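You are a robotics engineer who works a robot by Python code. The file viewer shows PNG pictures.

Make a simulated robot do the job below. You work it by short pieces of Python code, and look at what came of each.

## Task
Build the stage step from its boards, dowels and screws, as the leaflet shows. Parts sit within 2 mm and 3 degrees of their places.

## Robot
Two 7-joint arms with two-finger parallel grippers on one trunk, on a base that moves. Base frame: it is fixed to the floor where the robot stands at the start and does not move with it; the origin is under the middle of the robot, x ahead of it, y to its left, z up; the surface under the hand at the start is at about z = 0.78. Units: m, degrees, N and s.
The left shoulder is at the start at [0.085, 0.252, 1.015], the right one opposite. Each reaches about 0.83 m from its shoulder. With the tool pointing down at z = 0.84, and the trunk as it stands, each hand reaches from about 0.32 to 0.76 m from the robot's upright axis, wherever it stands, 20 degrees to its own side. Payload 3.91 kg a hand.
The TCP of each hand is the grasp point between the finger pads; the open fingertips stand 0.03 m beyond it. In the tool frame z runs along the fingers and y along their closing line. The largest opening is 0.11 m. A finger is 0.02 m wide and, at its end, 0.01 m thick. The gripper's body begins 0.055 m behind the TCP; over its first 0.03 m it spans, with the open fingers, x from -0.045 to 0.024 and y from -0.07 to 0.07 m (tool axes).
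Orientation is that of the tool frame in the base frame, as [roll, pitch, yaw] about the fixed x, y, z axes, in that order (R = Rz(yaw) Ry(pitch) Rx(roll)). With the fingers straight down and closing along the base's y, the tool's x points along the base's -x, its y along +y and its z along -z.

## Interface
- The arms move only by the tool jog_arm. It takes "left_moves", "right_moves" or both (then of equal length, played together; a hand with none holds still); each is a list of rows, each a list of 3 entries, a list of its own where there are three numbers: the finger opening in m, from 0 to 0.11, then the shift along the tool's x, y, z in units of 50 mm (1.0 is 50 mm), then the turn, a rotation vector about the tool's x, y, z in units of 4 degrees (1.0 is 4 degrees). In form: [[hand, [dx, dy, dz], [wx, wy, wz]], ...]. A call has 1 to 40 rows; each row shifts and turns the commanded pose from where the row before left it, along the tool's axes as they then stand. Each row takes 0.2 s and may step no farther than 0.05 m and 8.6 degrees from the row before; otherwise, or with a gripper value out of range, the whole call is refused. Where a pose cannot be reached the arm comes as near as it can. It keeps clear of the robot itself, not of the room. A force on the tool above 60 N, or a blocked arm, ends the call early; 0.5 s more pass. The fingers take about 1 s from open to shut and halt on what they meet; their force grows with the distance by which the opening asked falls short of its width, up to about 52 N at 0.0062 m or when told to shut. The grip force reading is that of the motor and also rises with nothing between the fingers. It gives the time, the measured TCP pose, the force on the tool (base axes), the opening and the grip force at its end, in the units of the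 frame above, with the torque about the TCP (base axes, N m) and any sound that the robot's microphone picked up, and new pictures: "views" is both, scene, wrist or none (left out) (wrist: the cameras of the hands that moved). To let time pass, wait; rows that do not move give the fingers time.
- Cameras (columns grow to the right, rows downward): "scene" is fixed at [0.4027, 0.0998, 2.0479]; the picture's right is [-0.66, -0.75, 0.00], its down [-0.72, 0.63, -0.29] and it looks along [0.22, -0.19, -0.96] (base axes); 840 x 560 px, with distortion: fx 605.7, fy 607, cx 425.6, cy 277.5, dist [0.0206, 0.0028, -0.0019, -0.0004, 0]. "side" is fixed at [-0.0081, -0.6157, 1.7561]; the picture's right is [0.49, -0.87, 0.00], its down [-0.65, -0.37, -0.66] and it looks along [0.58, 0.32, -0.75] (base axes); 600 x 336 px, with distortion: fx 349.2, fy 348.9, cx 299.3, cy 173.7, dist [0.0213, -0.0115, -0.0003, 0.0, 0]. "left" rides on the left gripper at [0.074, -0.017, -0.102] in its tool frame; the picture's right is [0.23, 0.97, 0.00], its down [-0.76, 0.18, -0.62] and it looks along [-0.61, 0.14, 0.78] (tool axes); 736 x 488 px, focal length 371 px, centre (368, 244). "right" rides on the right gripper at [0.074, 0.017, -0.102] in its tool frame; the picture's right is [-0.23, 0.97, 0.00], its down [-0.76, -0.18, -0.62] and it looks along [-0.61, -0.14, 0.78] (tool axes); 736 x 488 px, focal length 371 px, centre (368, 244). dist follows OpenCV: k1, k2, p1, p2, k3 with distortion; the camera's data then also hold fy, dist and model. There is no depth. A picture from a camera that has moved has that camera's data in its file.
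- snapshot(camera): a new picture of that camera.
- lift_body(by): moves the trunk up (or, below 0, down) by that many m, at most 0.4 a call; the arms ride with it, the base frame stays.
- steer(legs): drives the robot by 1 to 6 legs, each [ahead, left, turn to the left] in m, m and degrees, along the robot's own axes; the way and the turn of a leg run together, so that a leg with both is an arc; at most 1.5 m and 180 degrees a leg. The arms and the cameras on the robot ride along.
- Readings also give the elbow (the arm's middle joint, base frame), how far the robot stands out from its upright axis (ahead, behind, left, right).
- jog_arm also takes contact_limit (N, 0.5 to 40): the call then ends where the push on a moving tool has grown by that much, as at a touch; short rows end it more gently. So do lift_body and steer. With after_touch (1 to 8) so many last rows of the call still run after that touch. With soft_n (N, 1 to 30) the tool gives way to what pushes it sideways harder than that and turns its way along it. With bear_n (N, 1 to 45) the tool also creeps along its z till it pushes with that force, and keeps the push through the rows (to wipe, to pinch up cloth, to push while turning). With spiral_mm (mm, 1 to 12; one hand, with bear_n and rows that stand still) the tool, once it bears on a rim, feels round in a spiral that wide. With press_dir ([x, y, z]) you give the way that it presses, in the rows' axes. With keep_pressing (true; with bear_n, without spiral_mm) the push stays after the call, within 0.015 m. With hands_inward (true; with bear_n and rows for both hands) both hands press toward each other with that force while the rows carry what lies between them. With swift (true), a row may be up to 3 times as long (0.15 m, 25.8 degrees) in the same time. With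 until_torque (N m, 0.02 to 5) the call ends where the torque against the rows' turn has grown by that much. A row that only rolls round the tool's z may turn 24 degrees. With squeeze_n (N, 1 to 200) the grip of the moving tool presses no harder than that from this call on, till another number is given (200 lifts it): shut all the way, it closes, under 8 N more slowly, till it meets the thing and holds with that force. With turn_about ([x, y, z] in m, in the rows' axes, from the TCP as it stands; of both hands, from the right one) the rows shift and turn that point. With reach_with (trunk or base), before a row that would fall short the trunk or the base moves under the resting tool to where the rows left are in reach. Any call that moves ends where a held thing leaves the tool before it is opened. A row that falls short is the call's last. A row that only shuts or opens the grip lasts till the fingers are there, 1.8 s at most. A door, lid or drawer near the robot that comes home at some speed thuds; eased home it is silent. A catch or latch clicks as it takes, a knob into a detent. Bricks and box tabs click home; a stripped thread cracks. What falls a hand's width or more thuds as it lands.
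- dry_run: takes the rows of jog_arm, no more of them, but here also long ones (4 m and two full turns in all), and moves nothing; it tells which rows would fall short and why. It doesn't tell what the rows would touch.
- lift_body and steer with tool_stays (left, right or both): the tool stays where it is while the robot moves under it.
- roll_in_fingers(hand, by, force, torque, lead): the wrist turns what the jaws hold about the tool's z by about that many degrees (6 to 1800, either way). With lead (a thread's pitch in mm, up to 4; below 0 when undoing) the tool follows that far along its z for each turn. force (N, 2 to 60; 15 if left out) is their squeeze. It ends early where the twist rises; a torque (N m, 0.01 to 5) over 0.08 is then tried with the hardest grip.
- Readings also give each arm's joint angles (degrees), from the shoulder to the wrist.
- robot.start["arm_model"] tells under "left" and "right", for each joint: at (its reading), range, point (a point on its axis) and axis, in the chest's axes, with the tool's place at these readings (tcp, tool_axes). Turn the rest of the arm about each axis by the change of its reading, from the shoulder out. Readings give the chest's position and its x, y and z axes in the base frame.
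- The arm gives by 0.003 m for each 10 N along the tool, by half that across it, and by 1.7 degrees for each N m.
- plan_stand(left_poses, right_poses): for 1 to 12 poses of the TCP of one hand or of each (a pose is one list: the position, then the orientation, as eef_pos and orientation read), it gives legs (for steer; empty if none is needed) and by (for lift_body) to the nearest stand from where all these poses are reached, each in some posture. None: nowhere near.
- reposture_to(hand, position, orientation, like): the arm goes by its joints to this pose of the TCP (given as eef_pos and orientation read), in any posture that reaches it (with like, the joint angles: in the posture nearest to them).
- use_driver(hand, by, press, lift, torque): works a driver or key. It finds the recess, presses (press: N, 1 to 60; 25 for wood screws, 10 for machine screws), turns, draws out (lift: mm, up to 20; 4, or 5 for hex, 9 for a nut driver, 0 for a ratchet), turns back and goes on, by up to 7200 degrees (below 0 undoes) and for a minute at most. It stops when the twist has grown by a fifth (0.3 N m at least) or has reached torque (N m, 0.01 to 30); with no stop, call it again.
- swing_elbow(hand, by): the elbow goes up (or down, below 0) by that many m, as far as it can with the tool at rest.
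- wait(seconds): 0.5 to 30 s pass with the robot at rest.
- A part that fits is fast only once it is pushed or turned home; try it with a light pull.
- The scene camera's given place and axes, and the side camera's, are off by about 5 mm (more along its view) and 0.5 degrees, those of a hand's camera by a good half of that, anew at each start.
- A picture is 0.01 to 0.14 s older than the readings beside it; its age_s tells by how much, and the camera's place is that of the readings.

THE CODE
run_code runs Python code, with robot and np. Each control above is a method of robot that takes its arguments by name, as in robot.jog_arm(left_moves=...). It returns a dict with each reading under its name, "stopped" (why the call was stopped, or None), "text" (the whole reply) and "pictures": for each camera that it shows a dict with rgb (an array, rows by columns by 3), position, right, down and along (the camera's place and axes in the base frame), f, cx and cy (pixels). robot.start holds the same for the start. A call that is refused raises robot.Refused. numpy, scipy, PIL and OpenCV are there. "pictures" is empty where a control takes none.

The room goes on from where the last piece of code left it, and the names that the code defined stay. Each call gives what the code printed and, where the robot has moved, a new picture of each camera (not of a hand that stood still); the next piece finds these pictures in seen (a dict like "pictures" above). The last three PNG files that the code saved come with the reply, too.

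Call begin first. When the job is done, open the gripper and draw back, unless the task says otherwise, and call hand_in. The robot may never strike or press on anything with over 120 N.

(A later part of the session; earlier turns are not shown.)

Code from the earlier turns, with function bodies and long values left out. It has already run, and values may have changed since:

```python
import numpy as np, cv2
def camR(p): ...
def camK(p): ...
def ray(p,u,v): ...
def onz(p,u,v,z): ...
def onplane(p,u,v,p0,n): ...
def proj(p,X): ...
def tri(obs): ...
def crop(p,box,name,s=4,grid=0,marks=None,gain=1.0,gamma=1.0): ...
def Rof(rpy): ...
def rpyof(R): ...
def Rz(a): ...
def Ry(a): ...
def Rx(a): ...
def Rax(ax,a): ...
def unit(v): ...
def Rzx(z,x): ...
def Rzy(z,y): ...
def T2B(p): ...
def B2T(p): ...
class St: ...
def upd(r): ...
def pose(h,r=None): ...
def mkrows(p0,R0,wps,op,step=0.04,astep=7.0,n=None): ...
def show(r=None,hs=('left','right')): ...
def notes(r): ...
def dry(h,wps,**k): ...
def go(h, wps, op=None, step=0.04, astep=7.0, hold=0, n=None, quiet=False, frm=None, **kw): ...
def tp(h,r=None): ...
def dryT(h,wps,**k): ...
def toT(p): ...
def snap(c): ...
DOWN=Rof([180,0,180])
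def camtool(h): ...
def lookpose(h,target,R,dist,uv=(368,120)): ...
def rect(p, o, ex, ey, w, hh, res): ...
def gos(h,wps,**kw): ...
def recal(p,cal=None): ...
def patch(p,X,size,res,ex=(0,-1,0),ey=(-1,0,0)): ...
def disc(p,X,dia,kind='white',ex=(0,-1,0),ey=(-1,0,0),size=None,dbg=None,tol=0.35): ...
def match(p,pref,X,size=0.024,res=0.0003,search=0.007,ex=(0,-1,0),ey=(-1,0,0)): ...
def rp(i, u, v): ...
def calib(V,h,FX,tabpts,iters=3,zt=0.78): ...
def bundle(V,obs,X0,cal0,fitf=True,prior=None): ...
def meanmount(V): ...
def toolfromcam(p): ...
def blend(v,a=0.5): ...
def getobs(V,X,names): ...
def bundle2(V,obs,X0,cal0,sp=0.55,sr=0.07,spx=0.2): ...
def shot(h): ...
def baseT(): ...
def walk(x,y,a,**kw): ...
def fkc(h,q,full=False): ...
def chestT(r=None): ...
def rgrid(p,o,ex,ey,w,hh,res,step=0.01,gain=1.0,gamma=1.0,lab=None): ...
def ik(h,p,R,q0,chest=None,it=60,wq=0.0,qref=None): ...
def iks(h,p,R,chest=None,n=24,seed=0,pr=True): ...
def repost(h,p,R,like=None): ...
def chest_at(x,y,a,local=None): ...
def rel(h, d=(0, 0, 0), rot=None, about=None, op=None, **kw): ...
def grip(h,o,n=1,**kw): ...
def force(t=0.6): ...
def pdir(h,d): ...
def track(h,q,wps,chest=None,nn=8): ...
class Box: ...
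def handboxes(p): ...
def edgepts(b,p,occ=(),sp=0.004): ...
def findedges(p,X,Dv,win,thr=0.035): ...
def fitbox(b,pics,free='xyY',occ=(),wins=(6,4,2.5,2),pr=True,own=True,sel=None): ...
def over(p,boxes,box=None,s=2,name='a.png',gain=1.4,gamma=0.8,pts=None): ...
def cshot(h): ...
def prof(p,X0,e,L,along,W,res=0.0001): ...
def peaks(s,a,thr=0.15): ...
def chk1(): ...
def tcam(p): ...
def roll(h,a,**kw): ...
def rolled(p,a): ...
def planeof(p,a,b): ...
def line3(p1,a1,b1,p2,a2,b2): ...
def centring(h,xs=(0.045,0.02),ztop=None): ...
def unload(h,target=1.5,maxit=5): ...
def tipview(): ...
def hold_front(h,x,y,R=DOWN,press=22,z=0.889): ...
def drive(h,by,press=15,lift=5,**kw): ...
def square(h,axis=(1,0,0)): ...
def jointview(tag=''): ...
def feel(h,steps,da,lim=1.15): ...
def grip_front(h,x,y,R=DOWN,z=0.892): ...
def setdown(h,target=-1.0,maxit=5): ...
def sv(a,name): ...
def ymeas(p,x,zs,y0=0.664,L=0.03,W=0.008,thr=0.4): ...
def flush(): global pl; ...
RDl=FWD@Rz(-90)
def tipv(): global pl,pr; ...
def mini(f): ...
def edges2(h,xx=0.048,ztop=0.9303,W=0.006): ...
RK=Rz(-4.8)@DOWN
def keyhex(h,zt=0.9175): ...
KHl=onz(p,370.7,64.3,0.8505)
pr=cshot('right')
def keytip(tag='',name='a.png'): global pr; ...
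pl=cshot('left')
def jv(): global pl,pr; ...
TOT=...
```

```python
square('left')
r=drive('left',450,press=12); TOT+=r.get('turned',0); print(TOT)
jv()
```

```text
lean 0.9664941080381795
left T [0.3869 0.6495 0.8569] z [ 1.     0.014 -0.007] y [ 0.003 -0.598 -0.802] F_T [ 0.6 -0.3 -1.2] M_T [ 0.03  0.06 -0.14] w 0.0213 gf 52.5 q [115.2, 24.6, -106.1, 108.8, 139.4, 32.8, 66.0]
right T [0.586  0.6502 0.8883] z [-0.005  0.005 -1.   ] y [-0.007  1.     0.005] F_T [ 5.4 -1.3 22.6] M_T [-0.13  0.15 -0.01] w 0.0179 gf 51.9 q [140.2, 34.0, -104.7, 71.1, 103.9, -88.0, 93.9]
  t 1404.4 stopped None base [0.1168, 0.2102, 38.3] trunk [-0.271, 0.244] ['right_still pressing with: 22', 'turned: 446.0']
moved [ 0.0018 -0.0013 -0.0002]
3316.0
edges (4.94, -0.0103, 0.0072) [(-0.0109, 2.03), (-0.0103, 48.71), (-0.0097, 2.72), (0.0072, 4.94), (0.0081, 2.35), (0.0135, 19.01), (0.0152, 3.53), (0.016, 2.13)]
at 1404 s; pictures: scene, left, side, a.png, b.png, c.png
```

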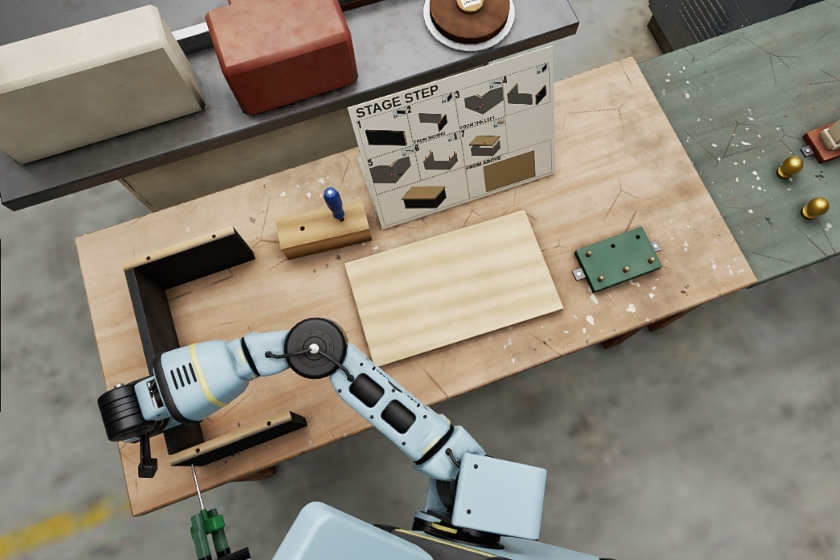

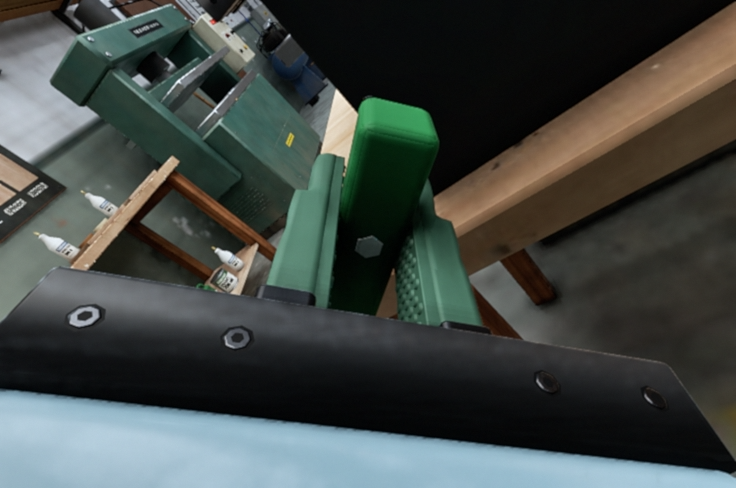

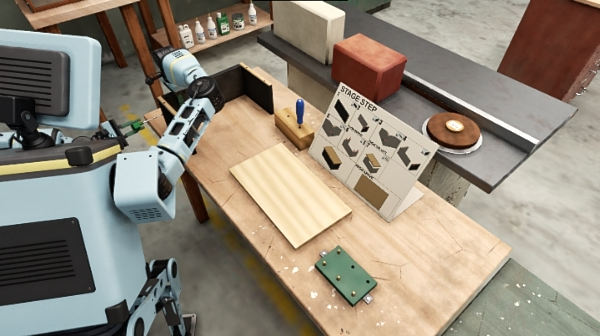

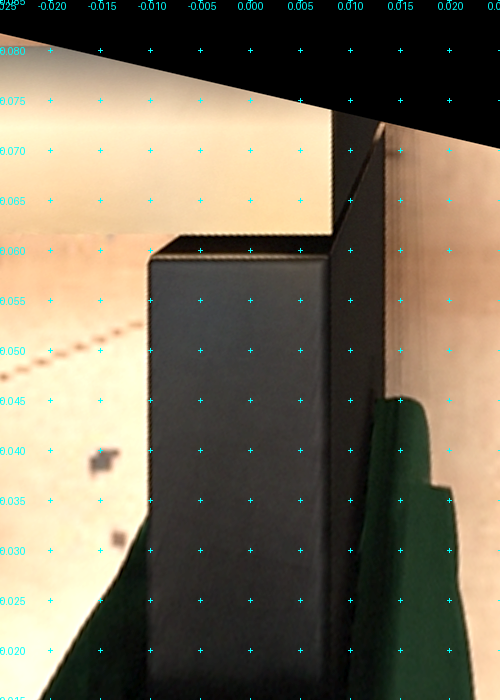

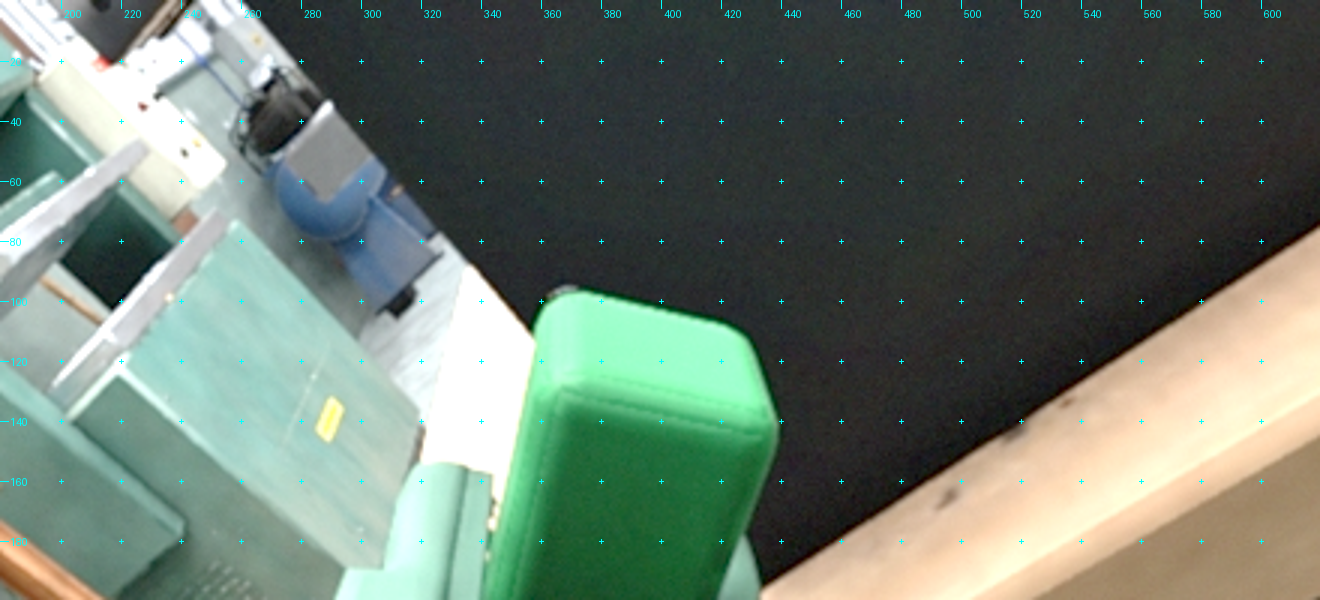

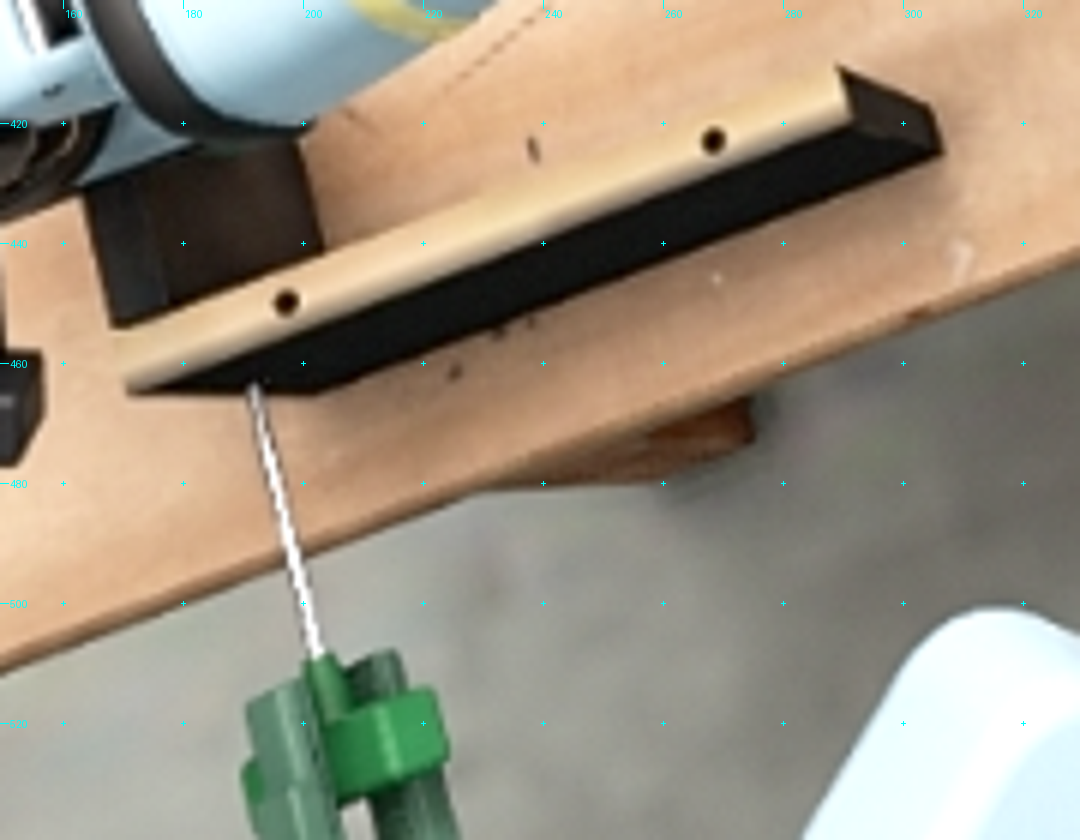

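```python
square('left')
r=drive('left',400,press=12); TOT+=r.get('turned',0); print(TOT)
jv()
```

```text
lean 0.8958753222019336
left T [0.389  0.6488 0.8549] z [1.    0.015 0.009] y [ 0.01  -0.103 -0.995] F_T [-4.8 -0.1 -0.3] M_T [0.01 0.03 0.11] w 0.0213 gf 52.3 q [113.3, 24.4, -104.5, 107.9, 137.6, 32.2, 35.3]
right T [0.586  0.65   0.8881] z [-0.004  0.005 -1.   ] y [-0.007  1.     0.005] F_T [ 5.4  4.7 18.8] M_T [-0.76  0.33  0.08] w 0.0179 gf 52.1 q [140.1, 34.1, -104.6, 71.2, 103.8, -88.0, 94.0]
  t 1435.5 stopped the grip bears no more twist base [0.1201, 0.2081, 38.1] trunk [-0.27, 0.244] ['right_still pressing with: 22', 'turned: 255.0']
moved [ 0.0018 -0.0028 -0.0006]
3571.0
edges (4.69, -0.0103, 0.0071) [(-0.011, 1.66), (-0.0103, 47.25), (-0.0097, 2.58), (0.0071, 4.69), (0.0081, 2.2), (0.0135, 18.15), (0.0152, 3.37), (0.0161, 2.12)]
at 1436 s; pictures: scene, left, side, a.png, b.png, c.png
```

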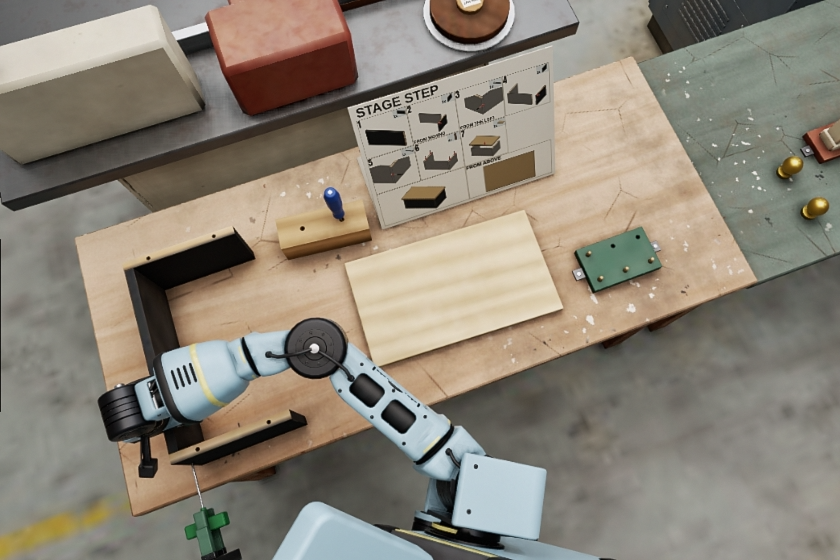

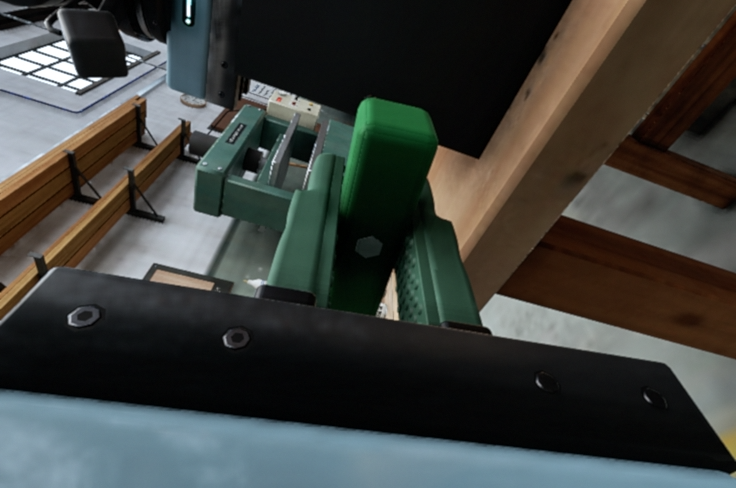

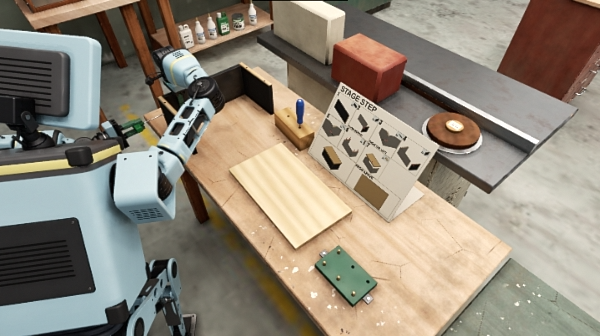

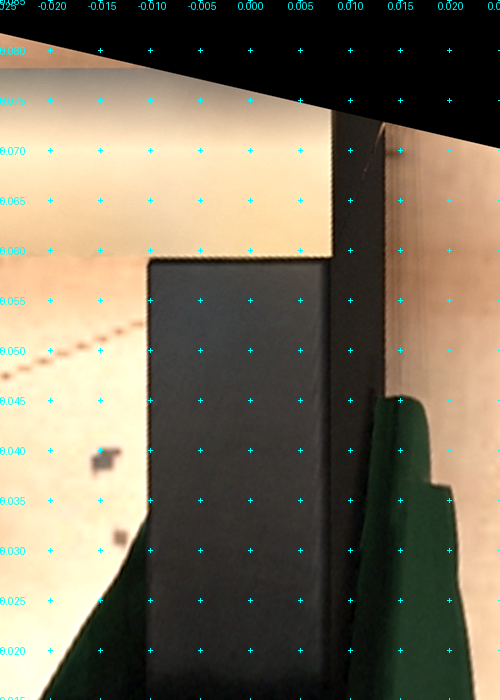

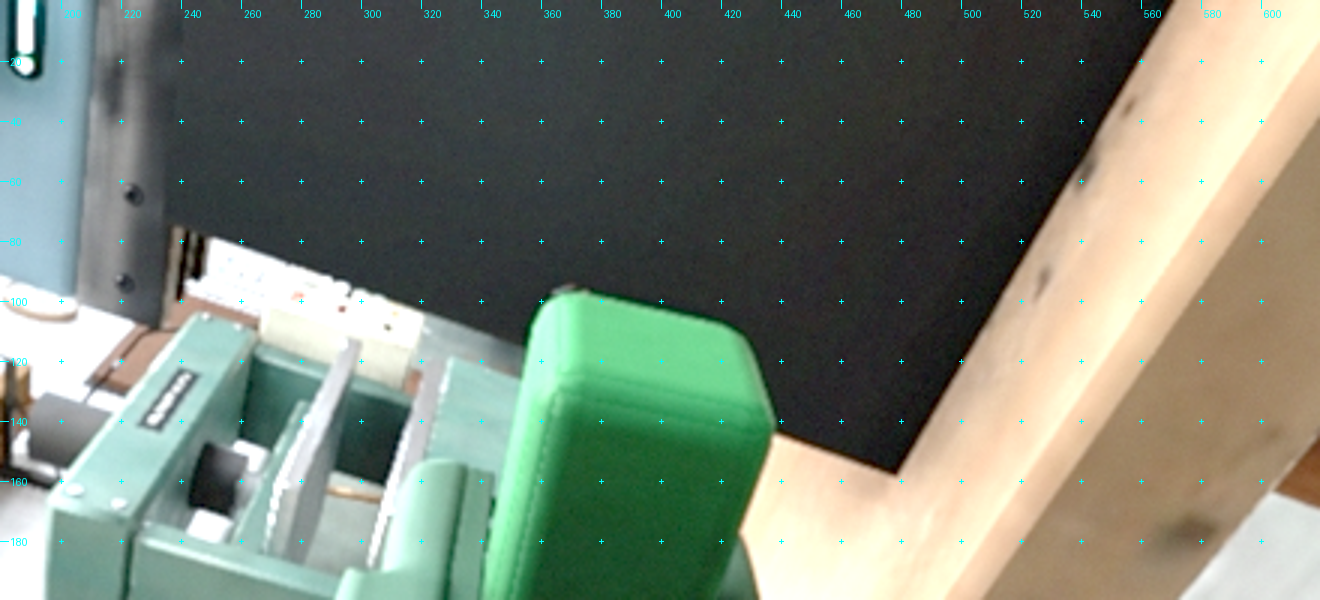

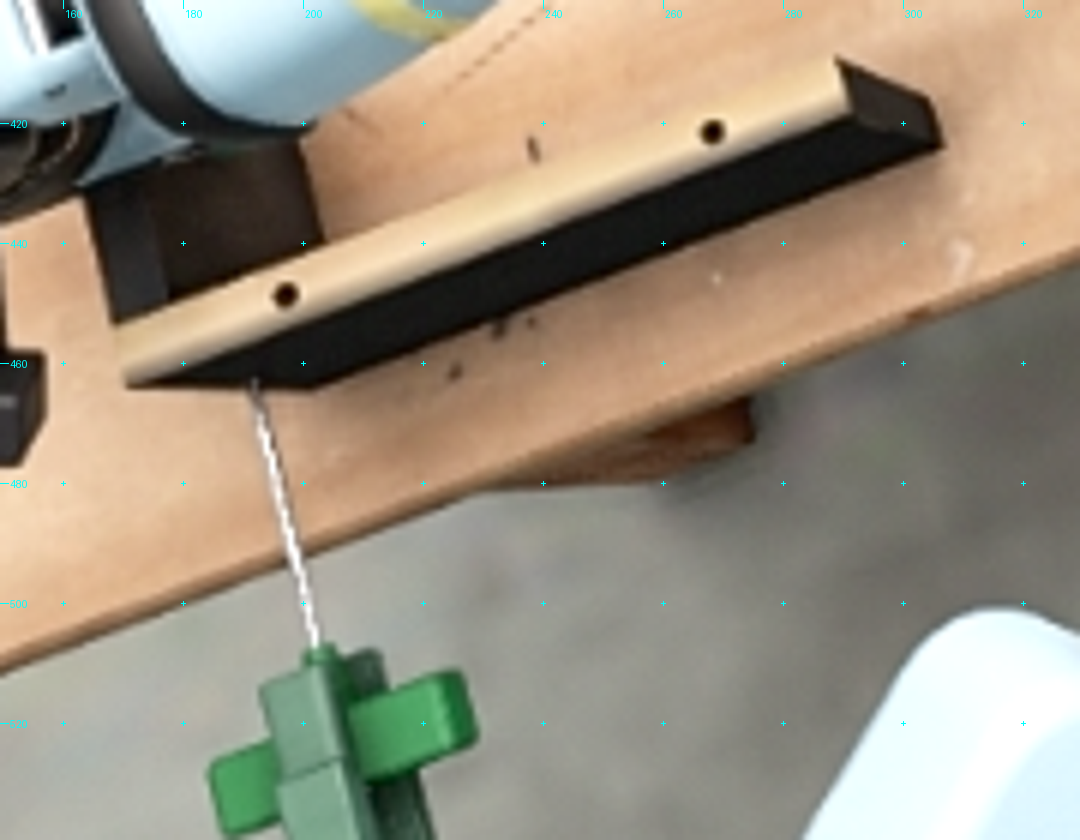

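```python
force()
feel('left',8,3,lim=1.3)
```

```text
left F [-2.7  0.4 -0.8] M [-0.02  0.05  0.07] right F [ 5.  -2.2 22.6] M [-1.01  0.31  0.19]
roll -93.9 M [-0.13 -0.01  0.02] F [-1.9  0.6 -0.3] w 0.0213 other M [-1.28 -0.32  0.  ] F [ 5.  -2.9 22.2] None []
roll -93.0 M [-1.53 -0.05 -0.01] F [-2.9 -0.  -0.7] w 0.0213 other M [-0.11  0.06  0.11] F [ 5.5 -2.8 22.3] None []
at 1438 s; pictures: scene, left, side
```

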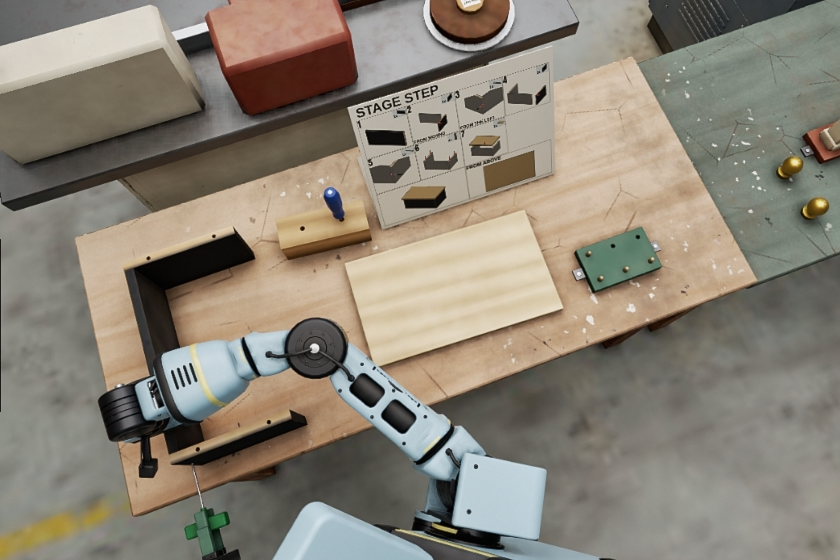

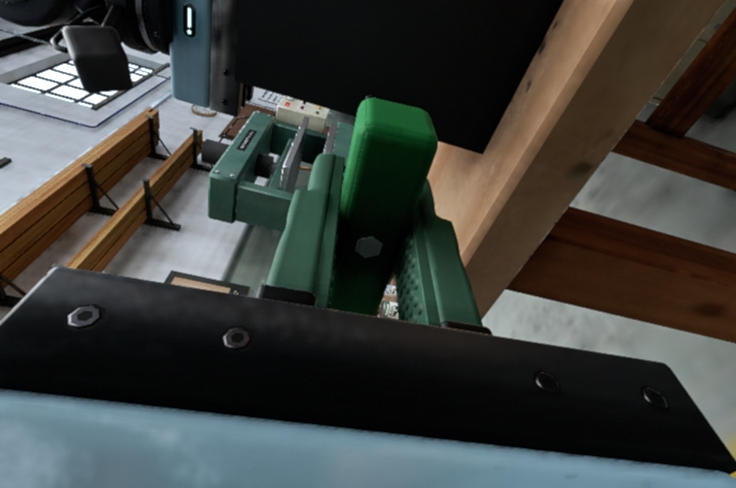

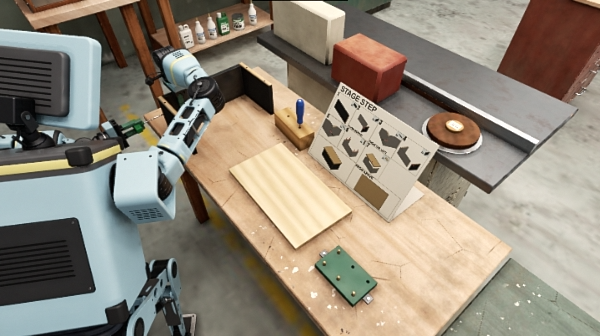

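```python
feel('left',1,-4,lim=3)
z=tp('left')[1][:,2]
r=rel('left',-z*0.012,step=0.003,contact_limit=8)
r=rel('left',(-0.05,0,0.0),step=0.02)
unload('right'); force()
grip('right',0.024,n=3); grip('right',0.06,n=2)
rel('right',(0,0,0.10),step=0.025)
gos('right',[(np.array([0.44,0.635,0.99]),Ry(-10)@DOWN)],op=0.11,step=0.03)
pr=cshot('right')
sv(rgrid(pr,(0.57,0.68,0.9303),(0,-1,0),(-1,0,0),0.10,0.08,0.0001,step=0.005,gain=1.2,gamma=0.7),'c.png')
sv(rgrid(pr,(0.511,0.675,0.88),(0,-1,0),(0,0,-1),0.05,0.05,0.0001,step=0.005,gain=1.8,gamma=0.7),'b.png')
```

```text
roll -94.0 M [-0.    0.03 -0.1 ] F [-3.3 -0.1 -0.6] w 0.0213 other M [-1.28  0.01  0.11] F [ 5.1 -2.  22. ] None []
left T [0.3796 0.6498 0.8543] z [1.    0.009 0.009] y [ 0.009 -0.075 -0.997] F_T [-0.1  0.2 -1.3] M_T [0.   0.04 0.02] w 0.0213 gf 51.8 q [113.3, 26.2, -104.9, 109.7, 136.9, 32.2, 33.8]
  t 1440.0 stopped None base [0.12, 0.2081, 38.1] trunk [-0.27, 0.244] ['right_still pressing with: 22', "left joints allow a turn about the tool's z of: [240.0, -180.0]"]
left T [0.3286 0.6498 0.8551] z [1.    0.009 0.009] y [ 0.009 -0.075 -0.997] F_T [ 0.8 -0.5 -0.5] M_T [-0.02  0.06  0.  ] w 0.0213 gf 51.9 q [113.6, 34.3, -106.7, 118.6, 134.7, 33.5, 33.5]
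  t 1441.3 stopped None base [0.12, 0.208, 38.1] trunk [-0.27, 0.244] ['right_still pressing with: 22', "left joints allow a turn about the tool's z of: [240.0, -180.0]"]
left F [-0.2 -0.4 -0.7] M [ 0.02  0.03 -0.03] right F [ 4.3 -2.4 22.1] M [0.26 0.71 0.26]
left F [ 0.1 -0.1 -0.8] M [ 0.01  0.   -0.01] right F [ 3.5 -1.1 15.5] M [-0.   -0.16  0.02]
left F [-0.1 -0.2 -0.3] M [0.01 0.07 0.  ] right F [ 3.  -1.2  8.3] M [0.36 0.36 0.23]
left F [ 0.  -0.4 -0.9] M [ 0.02  0.02 -0.02] right F [ 2.  -1.   5.1] M [-0.5   0.43  0.26]
left F [ 0.2  0.  -0.8] M [-0.02  0.03 -0.02] right F [ 1.1 -2.2  3.8] M [ 0.48 -1.08 -0.21]
left F [ 0.1 -0.  -0.4] M [-0.02  0.02 -0.05] right F [ 0.4 -1.4  2.5] M [0.24 0.16 0.06]
right T [0.5851 0.65   0.8865] z [-0.005  0.005 -1.   ] y [-0.007  1.     0.005] F_T [0.5 0.4 0.2] M_T [0.01 0.   0.  ] w 0.0239 gf 0.0 q [140.1, 34.3, -104.2, 71.9, 103.6, -88.2, 94.5]
  t 1450.0 stopped None base [0.12, 0.2081, 38.1] trunk [-0.27, 0.245] ['left_mean force: [0.21, 0.27, -0.68]', 'right_mean force: [0.01, -0.39, 0.6]', "right joints allow a turn about the tool's z of: [80.0, -260.0]"]
right T [0.5851 0.65   0.8865] z [-0.005  0.005 -1.   ] y [-0.007  1.     0.005] F_T [ 0.7  0.3 -0.6] M_T [ 0.   -0.01  0.  ] w 0.0602 gf 0.0 q [140.1, 34.3, -104.2, 71.9, 103.6, -88.2, 94.5]
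  t 1451.0 stopped None base [0.12, 0.2081, 38.1] trunk [-0.27, 0.245] ['left_mean force: [-0.02, -0.08, -0.6]', 'right_mean force: [0.01, 0.36, 0.0]', "right joints allow a turn about the tool's z of: [80.0, -260.0]"]
right T [0.5857 0.6511 0.9872] z [-0.005  0.005 -1.   ] y [-0.007  1.     0.005] F_T [-0.2 -0.2  1. ] M_T [ 0.02 -0.   -0.03] w 0.0602 gf 0.0 q [147.9, 30.6, -101.3, 63.3, 107.4, -98.8, 90.8]
  t 1452.4 stopped None base [0.12, 0.2081, 38.1] trunk [-0.27, 0.245] ["right joints allow a turn about the tool's z of: [80.0, -260.0]"]
right T [0.4402 0.6351 0.9905] z [ 0.177 -0.004 -0.984] y [ 0.002  1.    -0.003] F_T [1.1 0.7 0.7] M_T [0.01 0.01 0.  ] w 0.1097 gf 0.0 q [153.3, 25.9, -101.7, 90.2, 106.5, -96.7, 120.4]
  t 1453.8 stopped None base [0.12, 0.2081, 38.1] trunk [-0.275, 0.239] ["right joints allow a turn about the tool's z of: [60.0, -290.0]"]
at 1454 s; pictures: scene, right, left, side, c.png, b.png
```

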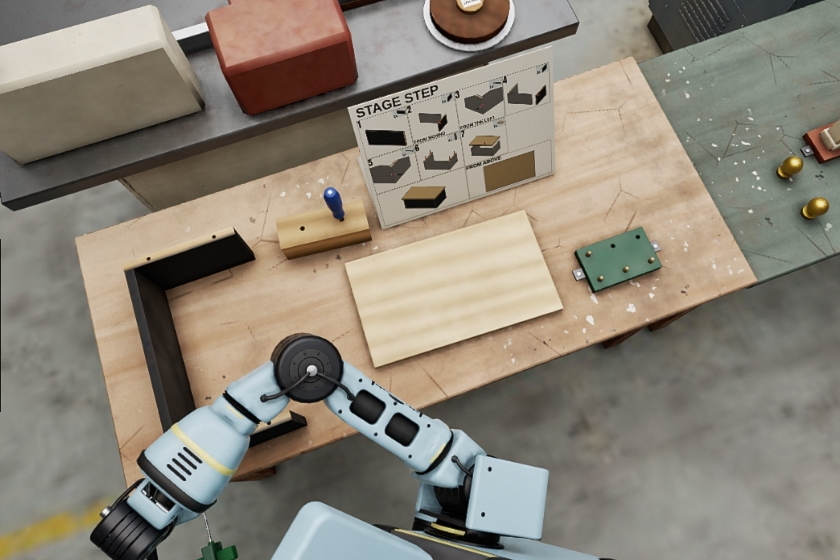

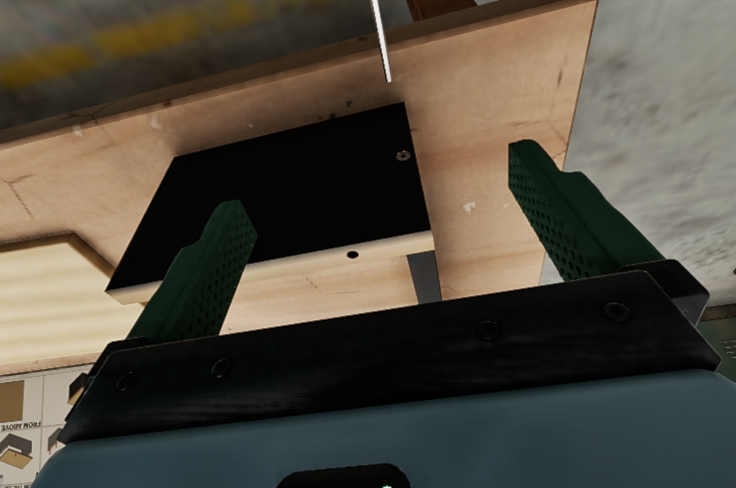

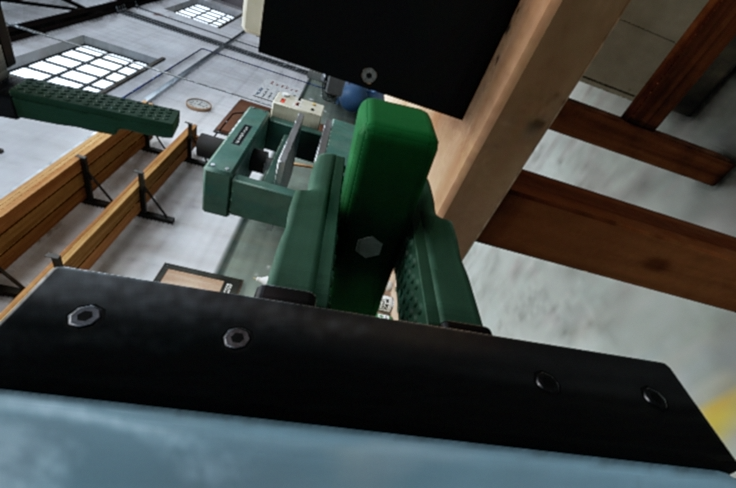

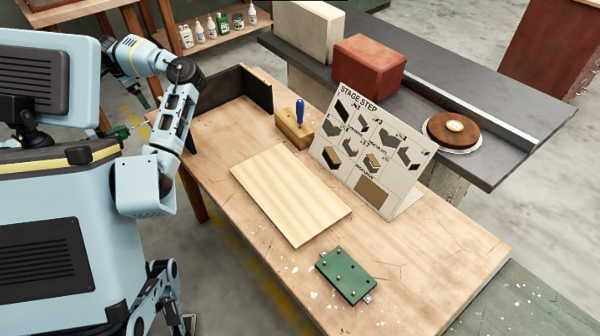

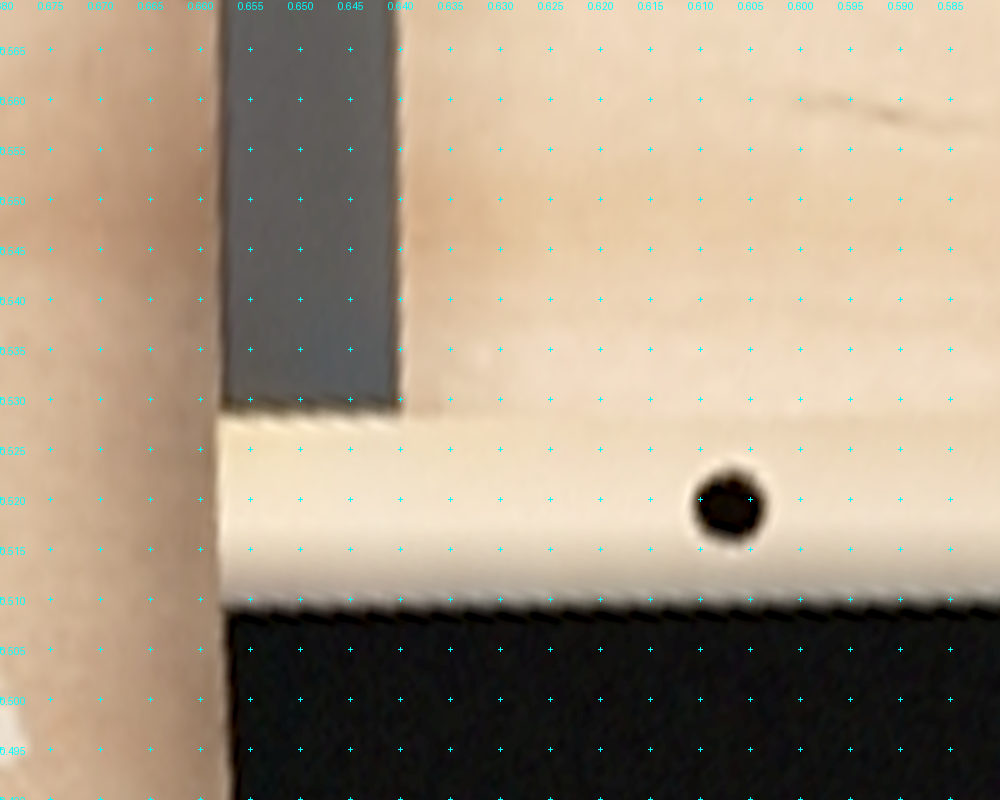

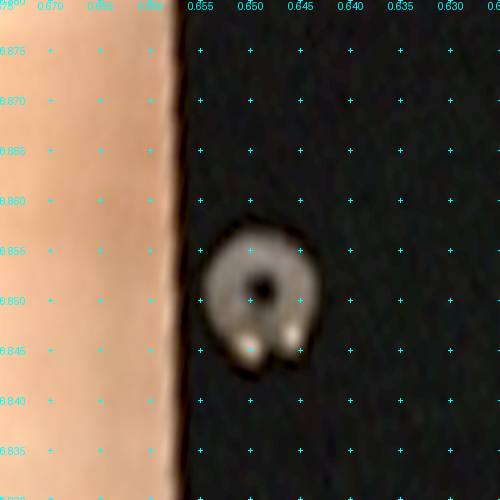

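```python
gos('left',[(np.array([0.31,0.655,0.875]),RDl)])
gos('right',[(np.array([0.50,0.55,1.06]),Rz(20)@DOWN)],op=0.06)
b=baseT(); walk(-0.16,0.24,b[2])
b=baseT(); Rb=Rz(b[2])
gos('right',[(Rb@[0.46,-0.26,1.06]+[b[0],b[1],0],Rb@DOWN)])
repost('left',Rb@[0.46,0.24,1.09]+[b[0],b[1],0],Rb@DOWN,like=[155,46,-85,100,118,-110,60])
b=baseT(); walk(b[0],b[1],-25); walk(0.14,0.17,-25)
gos('left',[(np.array([0.80,0.32,1.09]),RK),(np.array([0.8925,0.3195,1.06]),RK)])
p=cshot('left'); o=disc(p,KHl,0.010,'dark'); print(o)
sv(crop(p,(200,0,536,350),None,3,grid=20),'a.png')
```

```text
left T [0.3106 0.6532 0.8758] z [1.    0.    0.002] y [ 0.002 -0.002 -1.   ] F_T [ 1.  -0.5 -0.9] M_T [0.01 0.05 0.03] w 0.0213 gf 52.4 q [117.3, 37.9, -108.1, 122.6, 136.4, 32.7, 29.9]
  t 1455.0 stopped None base [0.12, 0.2081, 38.1] trunk [-0.275, 0.239] ["left joints allow a turn about the tool's z of: [230.0, -180.0]"]
right T [0.4985 0.5488 1.0582] z [-0.002  0.005 -1.   ] y [-0.349  0.937  0.005] F_T [ 0.2  0.5 -0.6] M_T [-0.03 -0.   -0.01] w 0.0604 gf 0.0 q [156.9, 43.1, -94.3, 94.6, 115.0, -105.2, 92.7]
  t 1456.3 stopped None base [0.12, 0.2081, 38.1] trunk [-0.275, 0.239] ["right joints allow a turn about the tool's z of: [80.0, -270.0]"]
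base [-0.1606  0.2385 58.9   ] None []
right T [0.2994 0.4977 1.0587] z [ 0. -0. -1.] y [-0.856  0.517 -0.   ] F_T [-0.2 -0.2 -0.4] M_T [0.03 0.   0.05] w 0.0604 gf 0.1 q [155.0, 51.2, -87.8, 104.6, 115.9, -109.4, 58.4]
  t 1460.3 stopped None base [-0.0647, 0.2803, 37.9] trunk [-0.276, 0.238] ["right joints allow a turn about the tool's z of: [110.0, -230.0]"]
left T [-0.1281  0.7561  1.0898] z [ 0.001 -0.005 -1.   ] y [-0.855  0.518 -0.003] F_T [ 0.3 -0.3 -0.3] M_T [ 0.   -0.04  0.  ] w 0.0213 gf 52.1 q [158.0, 45.8, -87.7, 100.2, 119.0, -110.4, 60.1]
  t 1464.5 stopped None base [-0.0647, 0.2803, 37.9] trunk [-0.276, 0.238] []
base [ -0.1639   0.2417 -24.7   ] None []
base [  0.1383   0.1664 -25.4   ] None []
left T [0.8929 0.3193 1.06  ] z [ 0.003 -0.    -1.   ] y [ 0.087  0.996 -0.   ] F_T [ 0.5 -0.4 -1.1] M_T [ 0.01 -0.01 -0.01] w 0.0213 gf 52.2 q [152.7, 40.5, -100.0, 44.4, 98.8, -110.5, 23.9]
  t 1473.3 stopped None base [0.189, 0.1056, -46.4] trunk [-0.277, 0.237] ["left joints allow a turn about the tool's z of: [190.0, -150.0]"]
(array([369.4927,  65.816 ]), np.float64(0.009968129918451711), array([0.8926, 0.3187, 0.8505]))
at 1473 s; pictures: scene, right, left, side, a.png
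```

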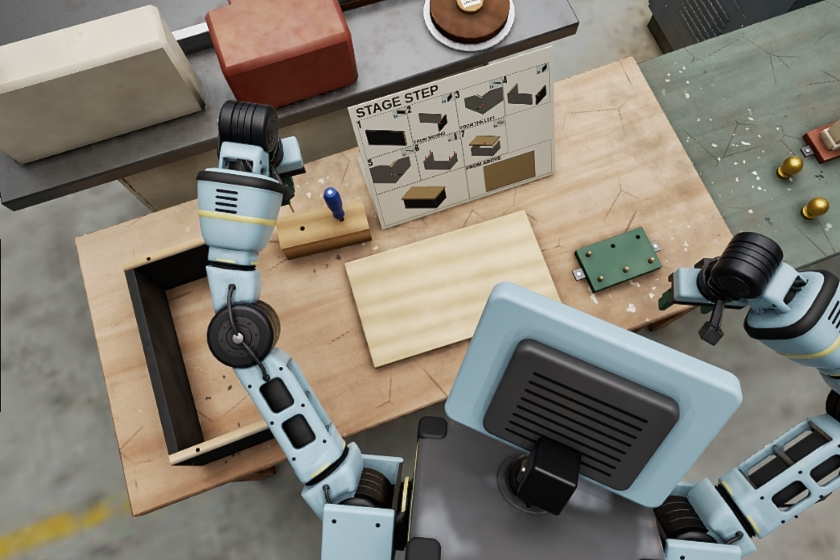

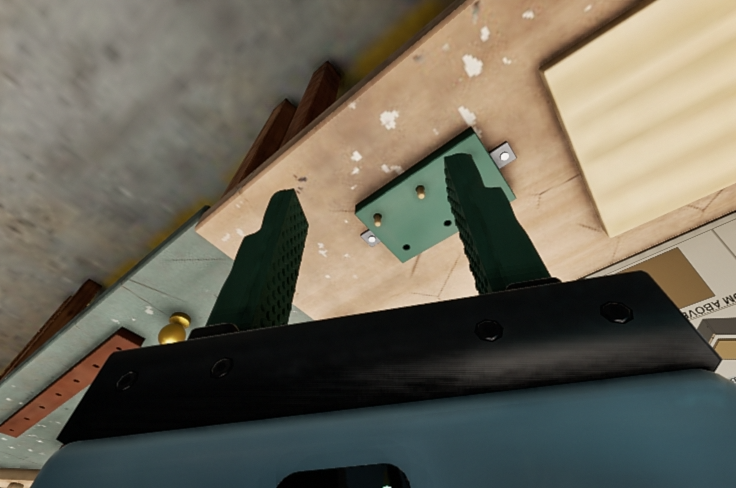

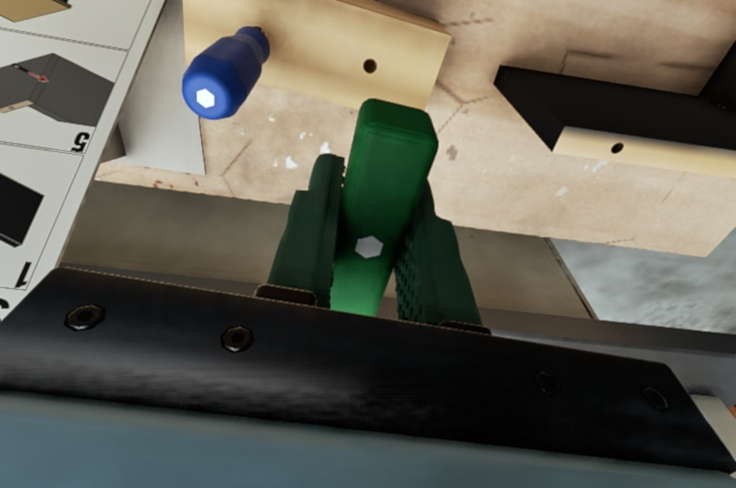

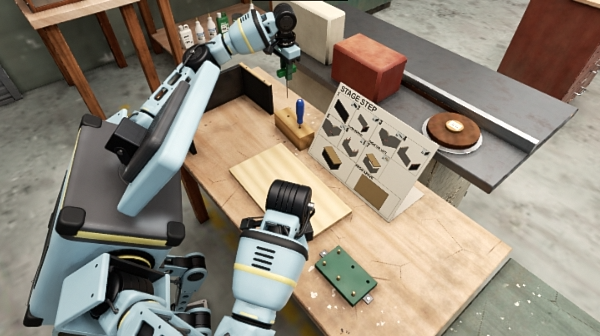

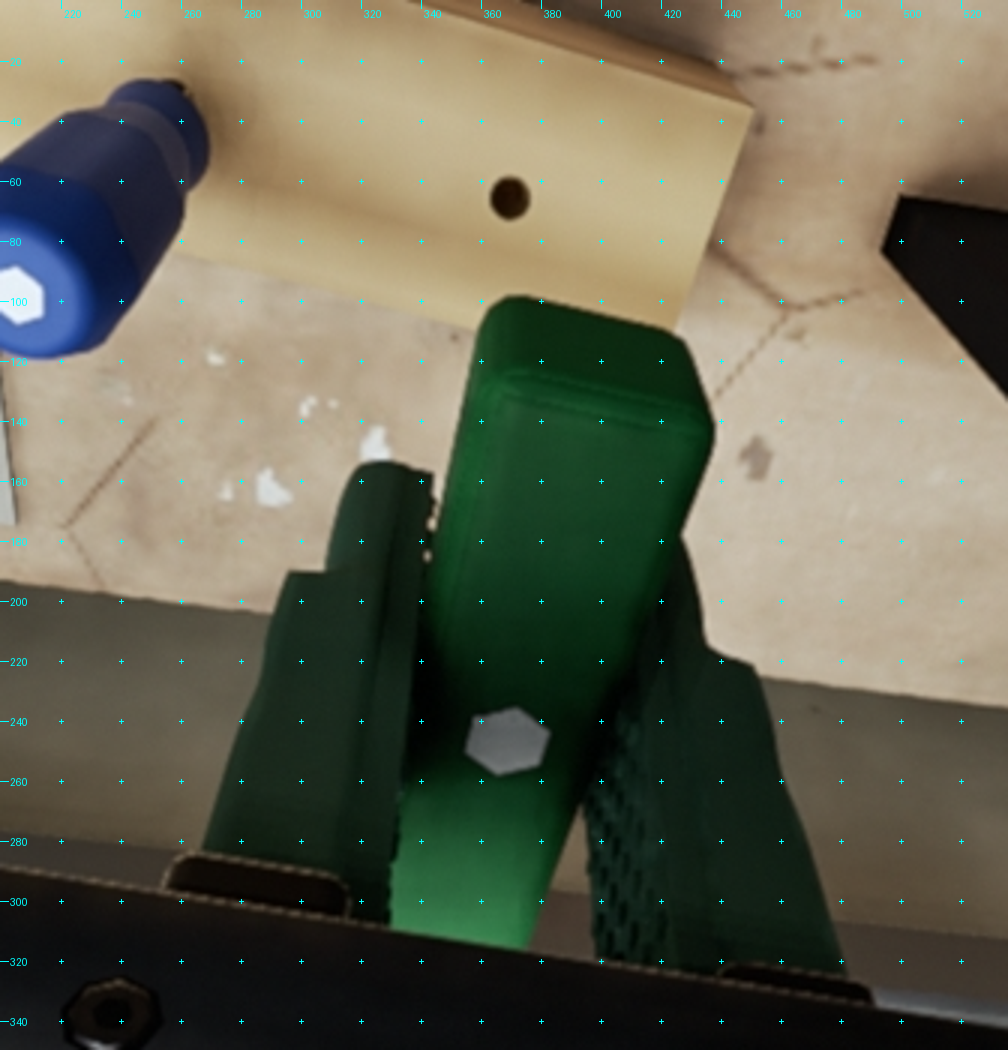

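```python
gos('left',[(np.array([0.8938,0.3187,0.98]),RK)],step=0.02)
r=gos('left',[(np.array([0.8938,0.3187,0.95]),RK)],step=0.005,contact_limit=2.5)
if not r['stopped']:
    r=gos('left',[(np.array([0.8938,0.3187,0.90]),RK)],step=0.004,contact_limit=2.5)
force()
p=cshot('left'); sv(crop(p,(0,0,636,350),None,2,grid=20),'a.png')
```

```text
left T [0.8925 0.3159 0.9781] z [-0.003  0.004 -1.   ] y [0.082 0.997 0.003] F_T [ 0.2 -0.6 -1.5] M_T [-0.02 -0.02 -0.03] w 0.0213 gf 52.3 q [146.0, 47.5, -100.3, 57.9, 99.1, -102.3, 30.7]
  t 1474.8 stopped None base [0.189, 0.1056, -46.4] trunk [-0.277, 0.237] ["left joints allow a turn about the tool's z of: [200.0, -140.0]"]
left T [0.8932 0.3221 0.9521] z [-0.    -0.005 -1.   ] y [ 0.082  0.997 -0.005] F_T [ 0.8 -1.4 -1.7] M_T [-0.21 -0.06 -0.03] w 0.0213 gf 52.1 q [143.2, 49.5, -99.8, 60.2, 98.4, -99.4, 31.0]
  t 1477.2 stopped None base [0.189, 0.1056, -46.4] trunk [-0.277, 0.237] ["left joints allow a turn about the tool's z of: [200.0, -140.0]"]
left T [0.8932 0.3201 0.9075] z [ 0.002 -0.002 -1.   ] y [ 0.082  0.997 -0.002] F_T [-0.  -0.4  1.3] M_T [ 0.03 -0.06 -0.04] w 0.0213 gf 52.0 q [138.2, 51.1, -100.1, 63.5, 97.4, -94.2, 32.5]
  t 1480.5 stopped stopped in row 14 (left hand): the force on the tool changed by as much as was asked; the commanded pose now lies on the row's line, as far along as the tool got base [0.189, 0.1056, -46.4] trunk [-0.281, 0.233] ["left joints allow a turn about the tool's z of: [200.0, -140.0]", "stopped in row 14 (left hand): the force on the tool changed by as much as was asked; the commanded pose now lies on the row's line, as far along as the tool got"]
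left F [ 0.4 -0.1  0.6] M [ 0.02 -0.05  0.02] right F [ 0.1 -0.3 -0.1] M [-0.02  0.    0.  ]
at 1481 s; pictures: scene, left, side, a.png
```

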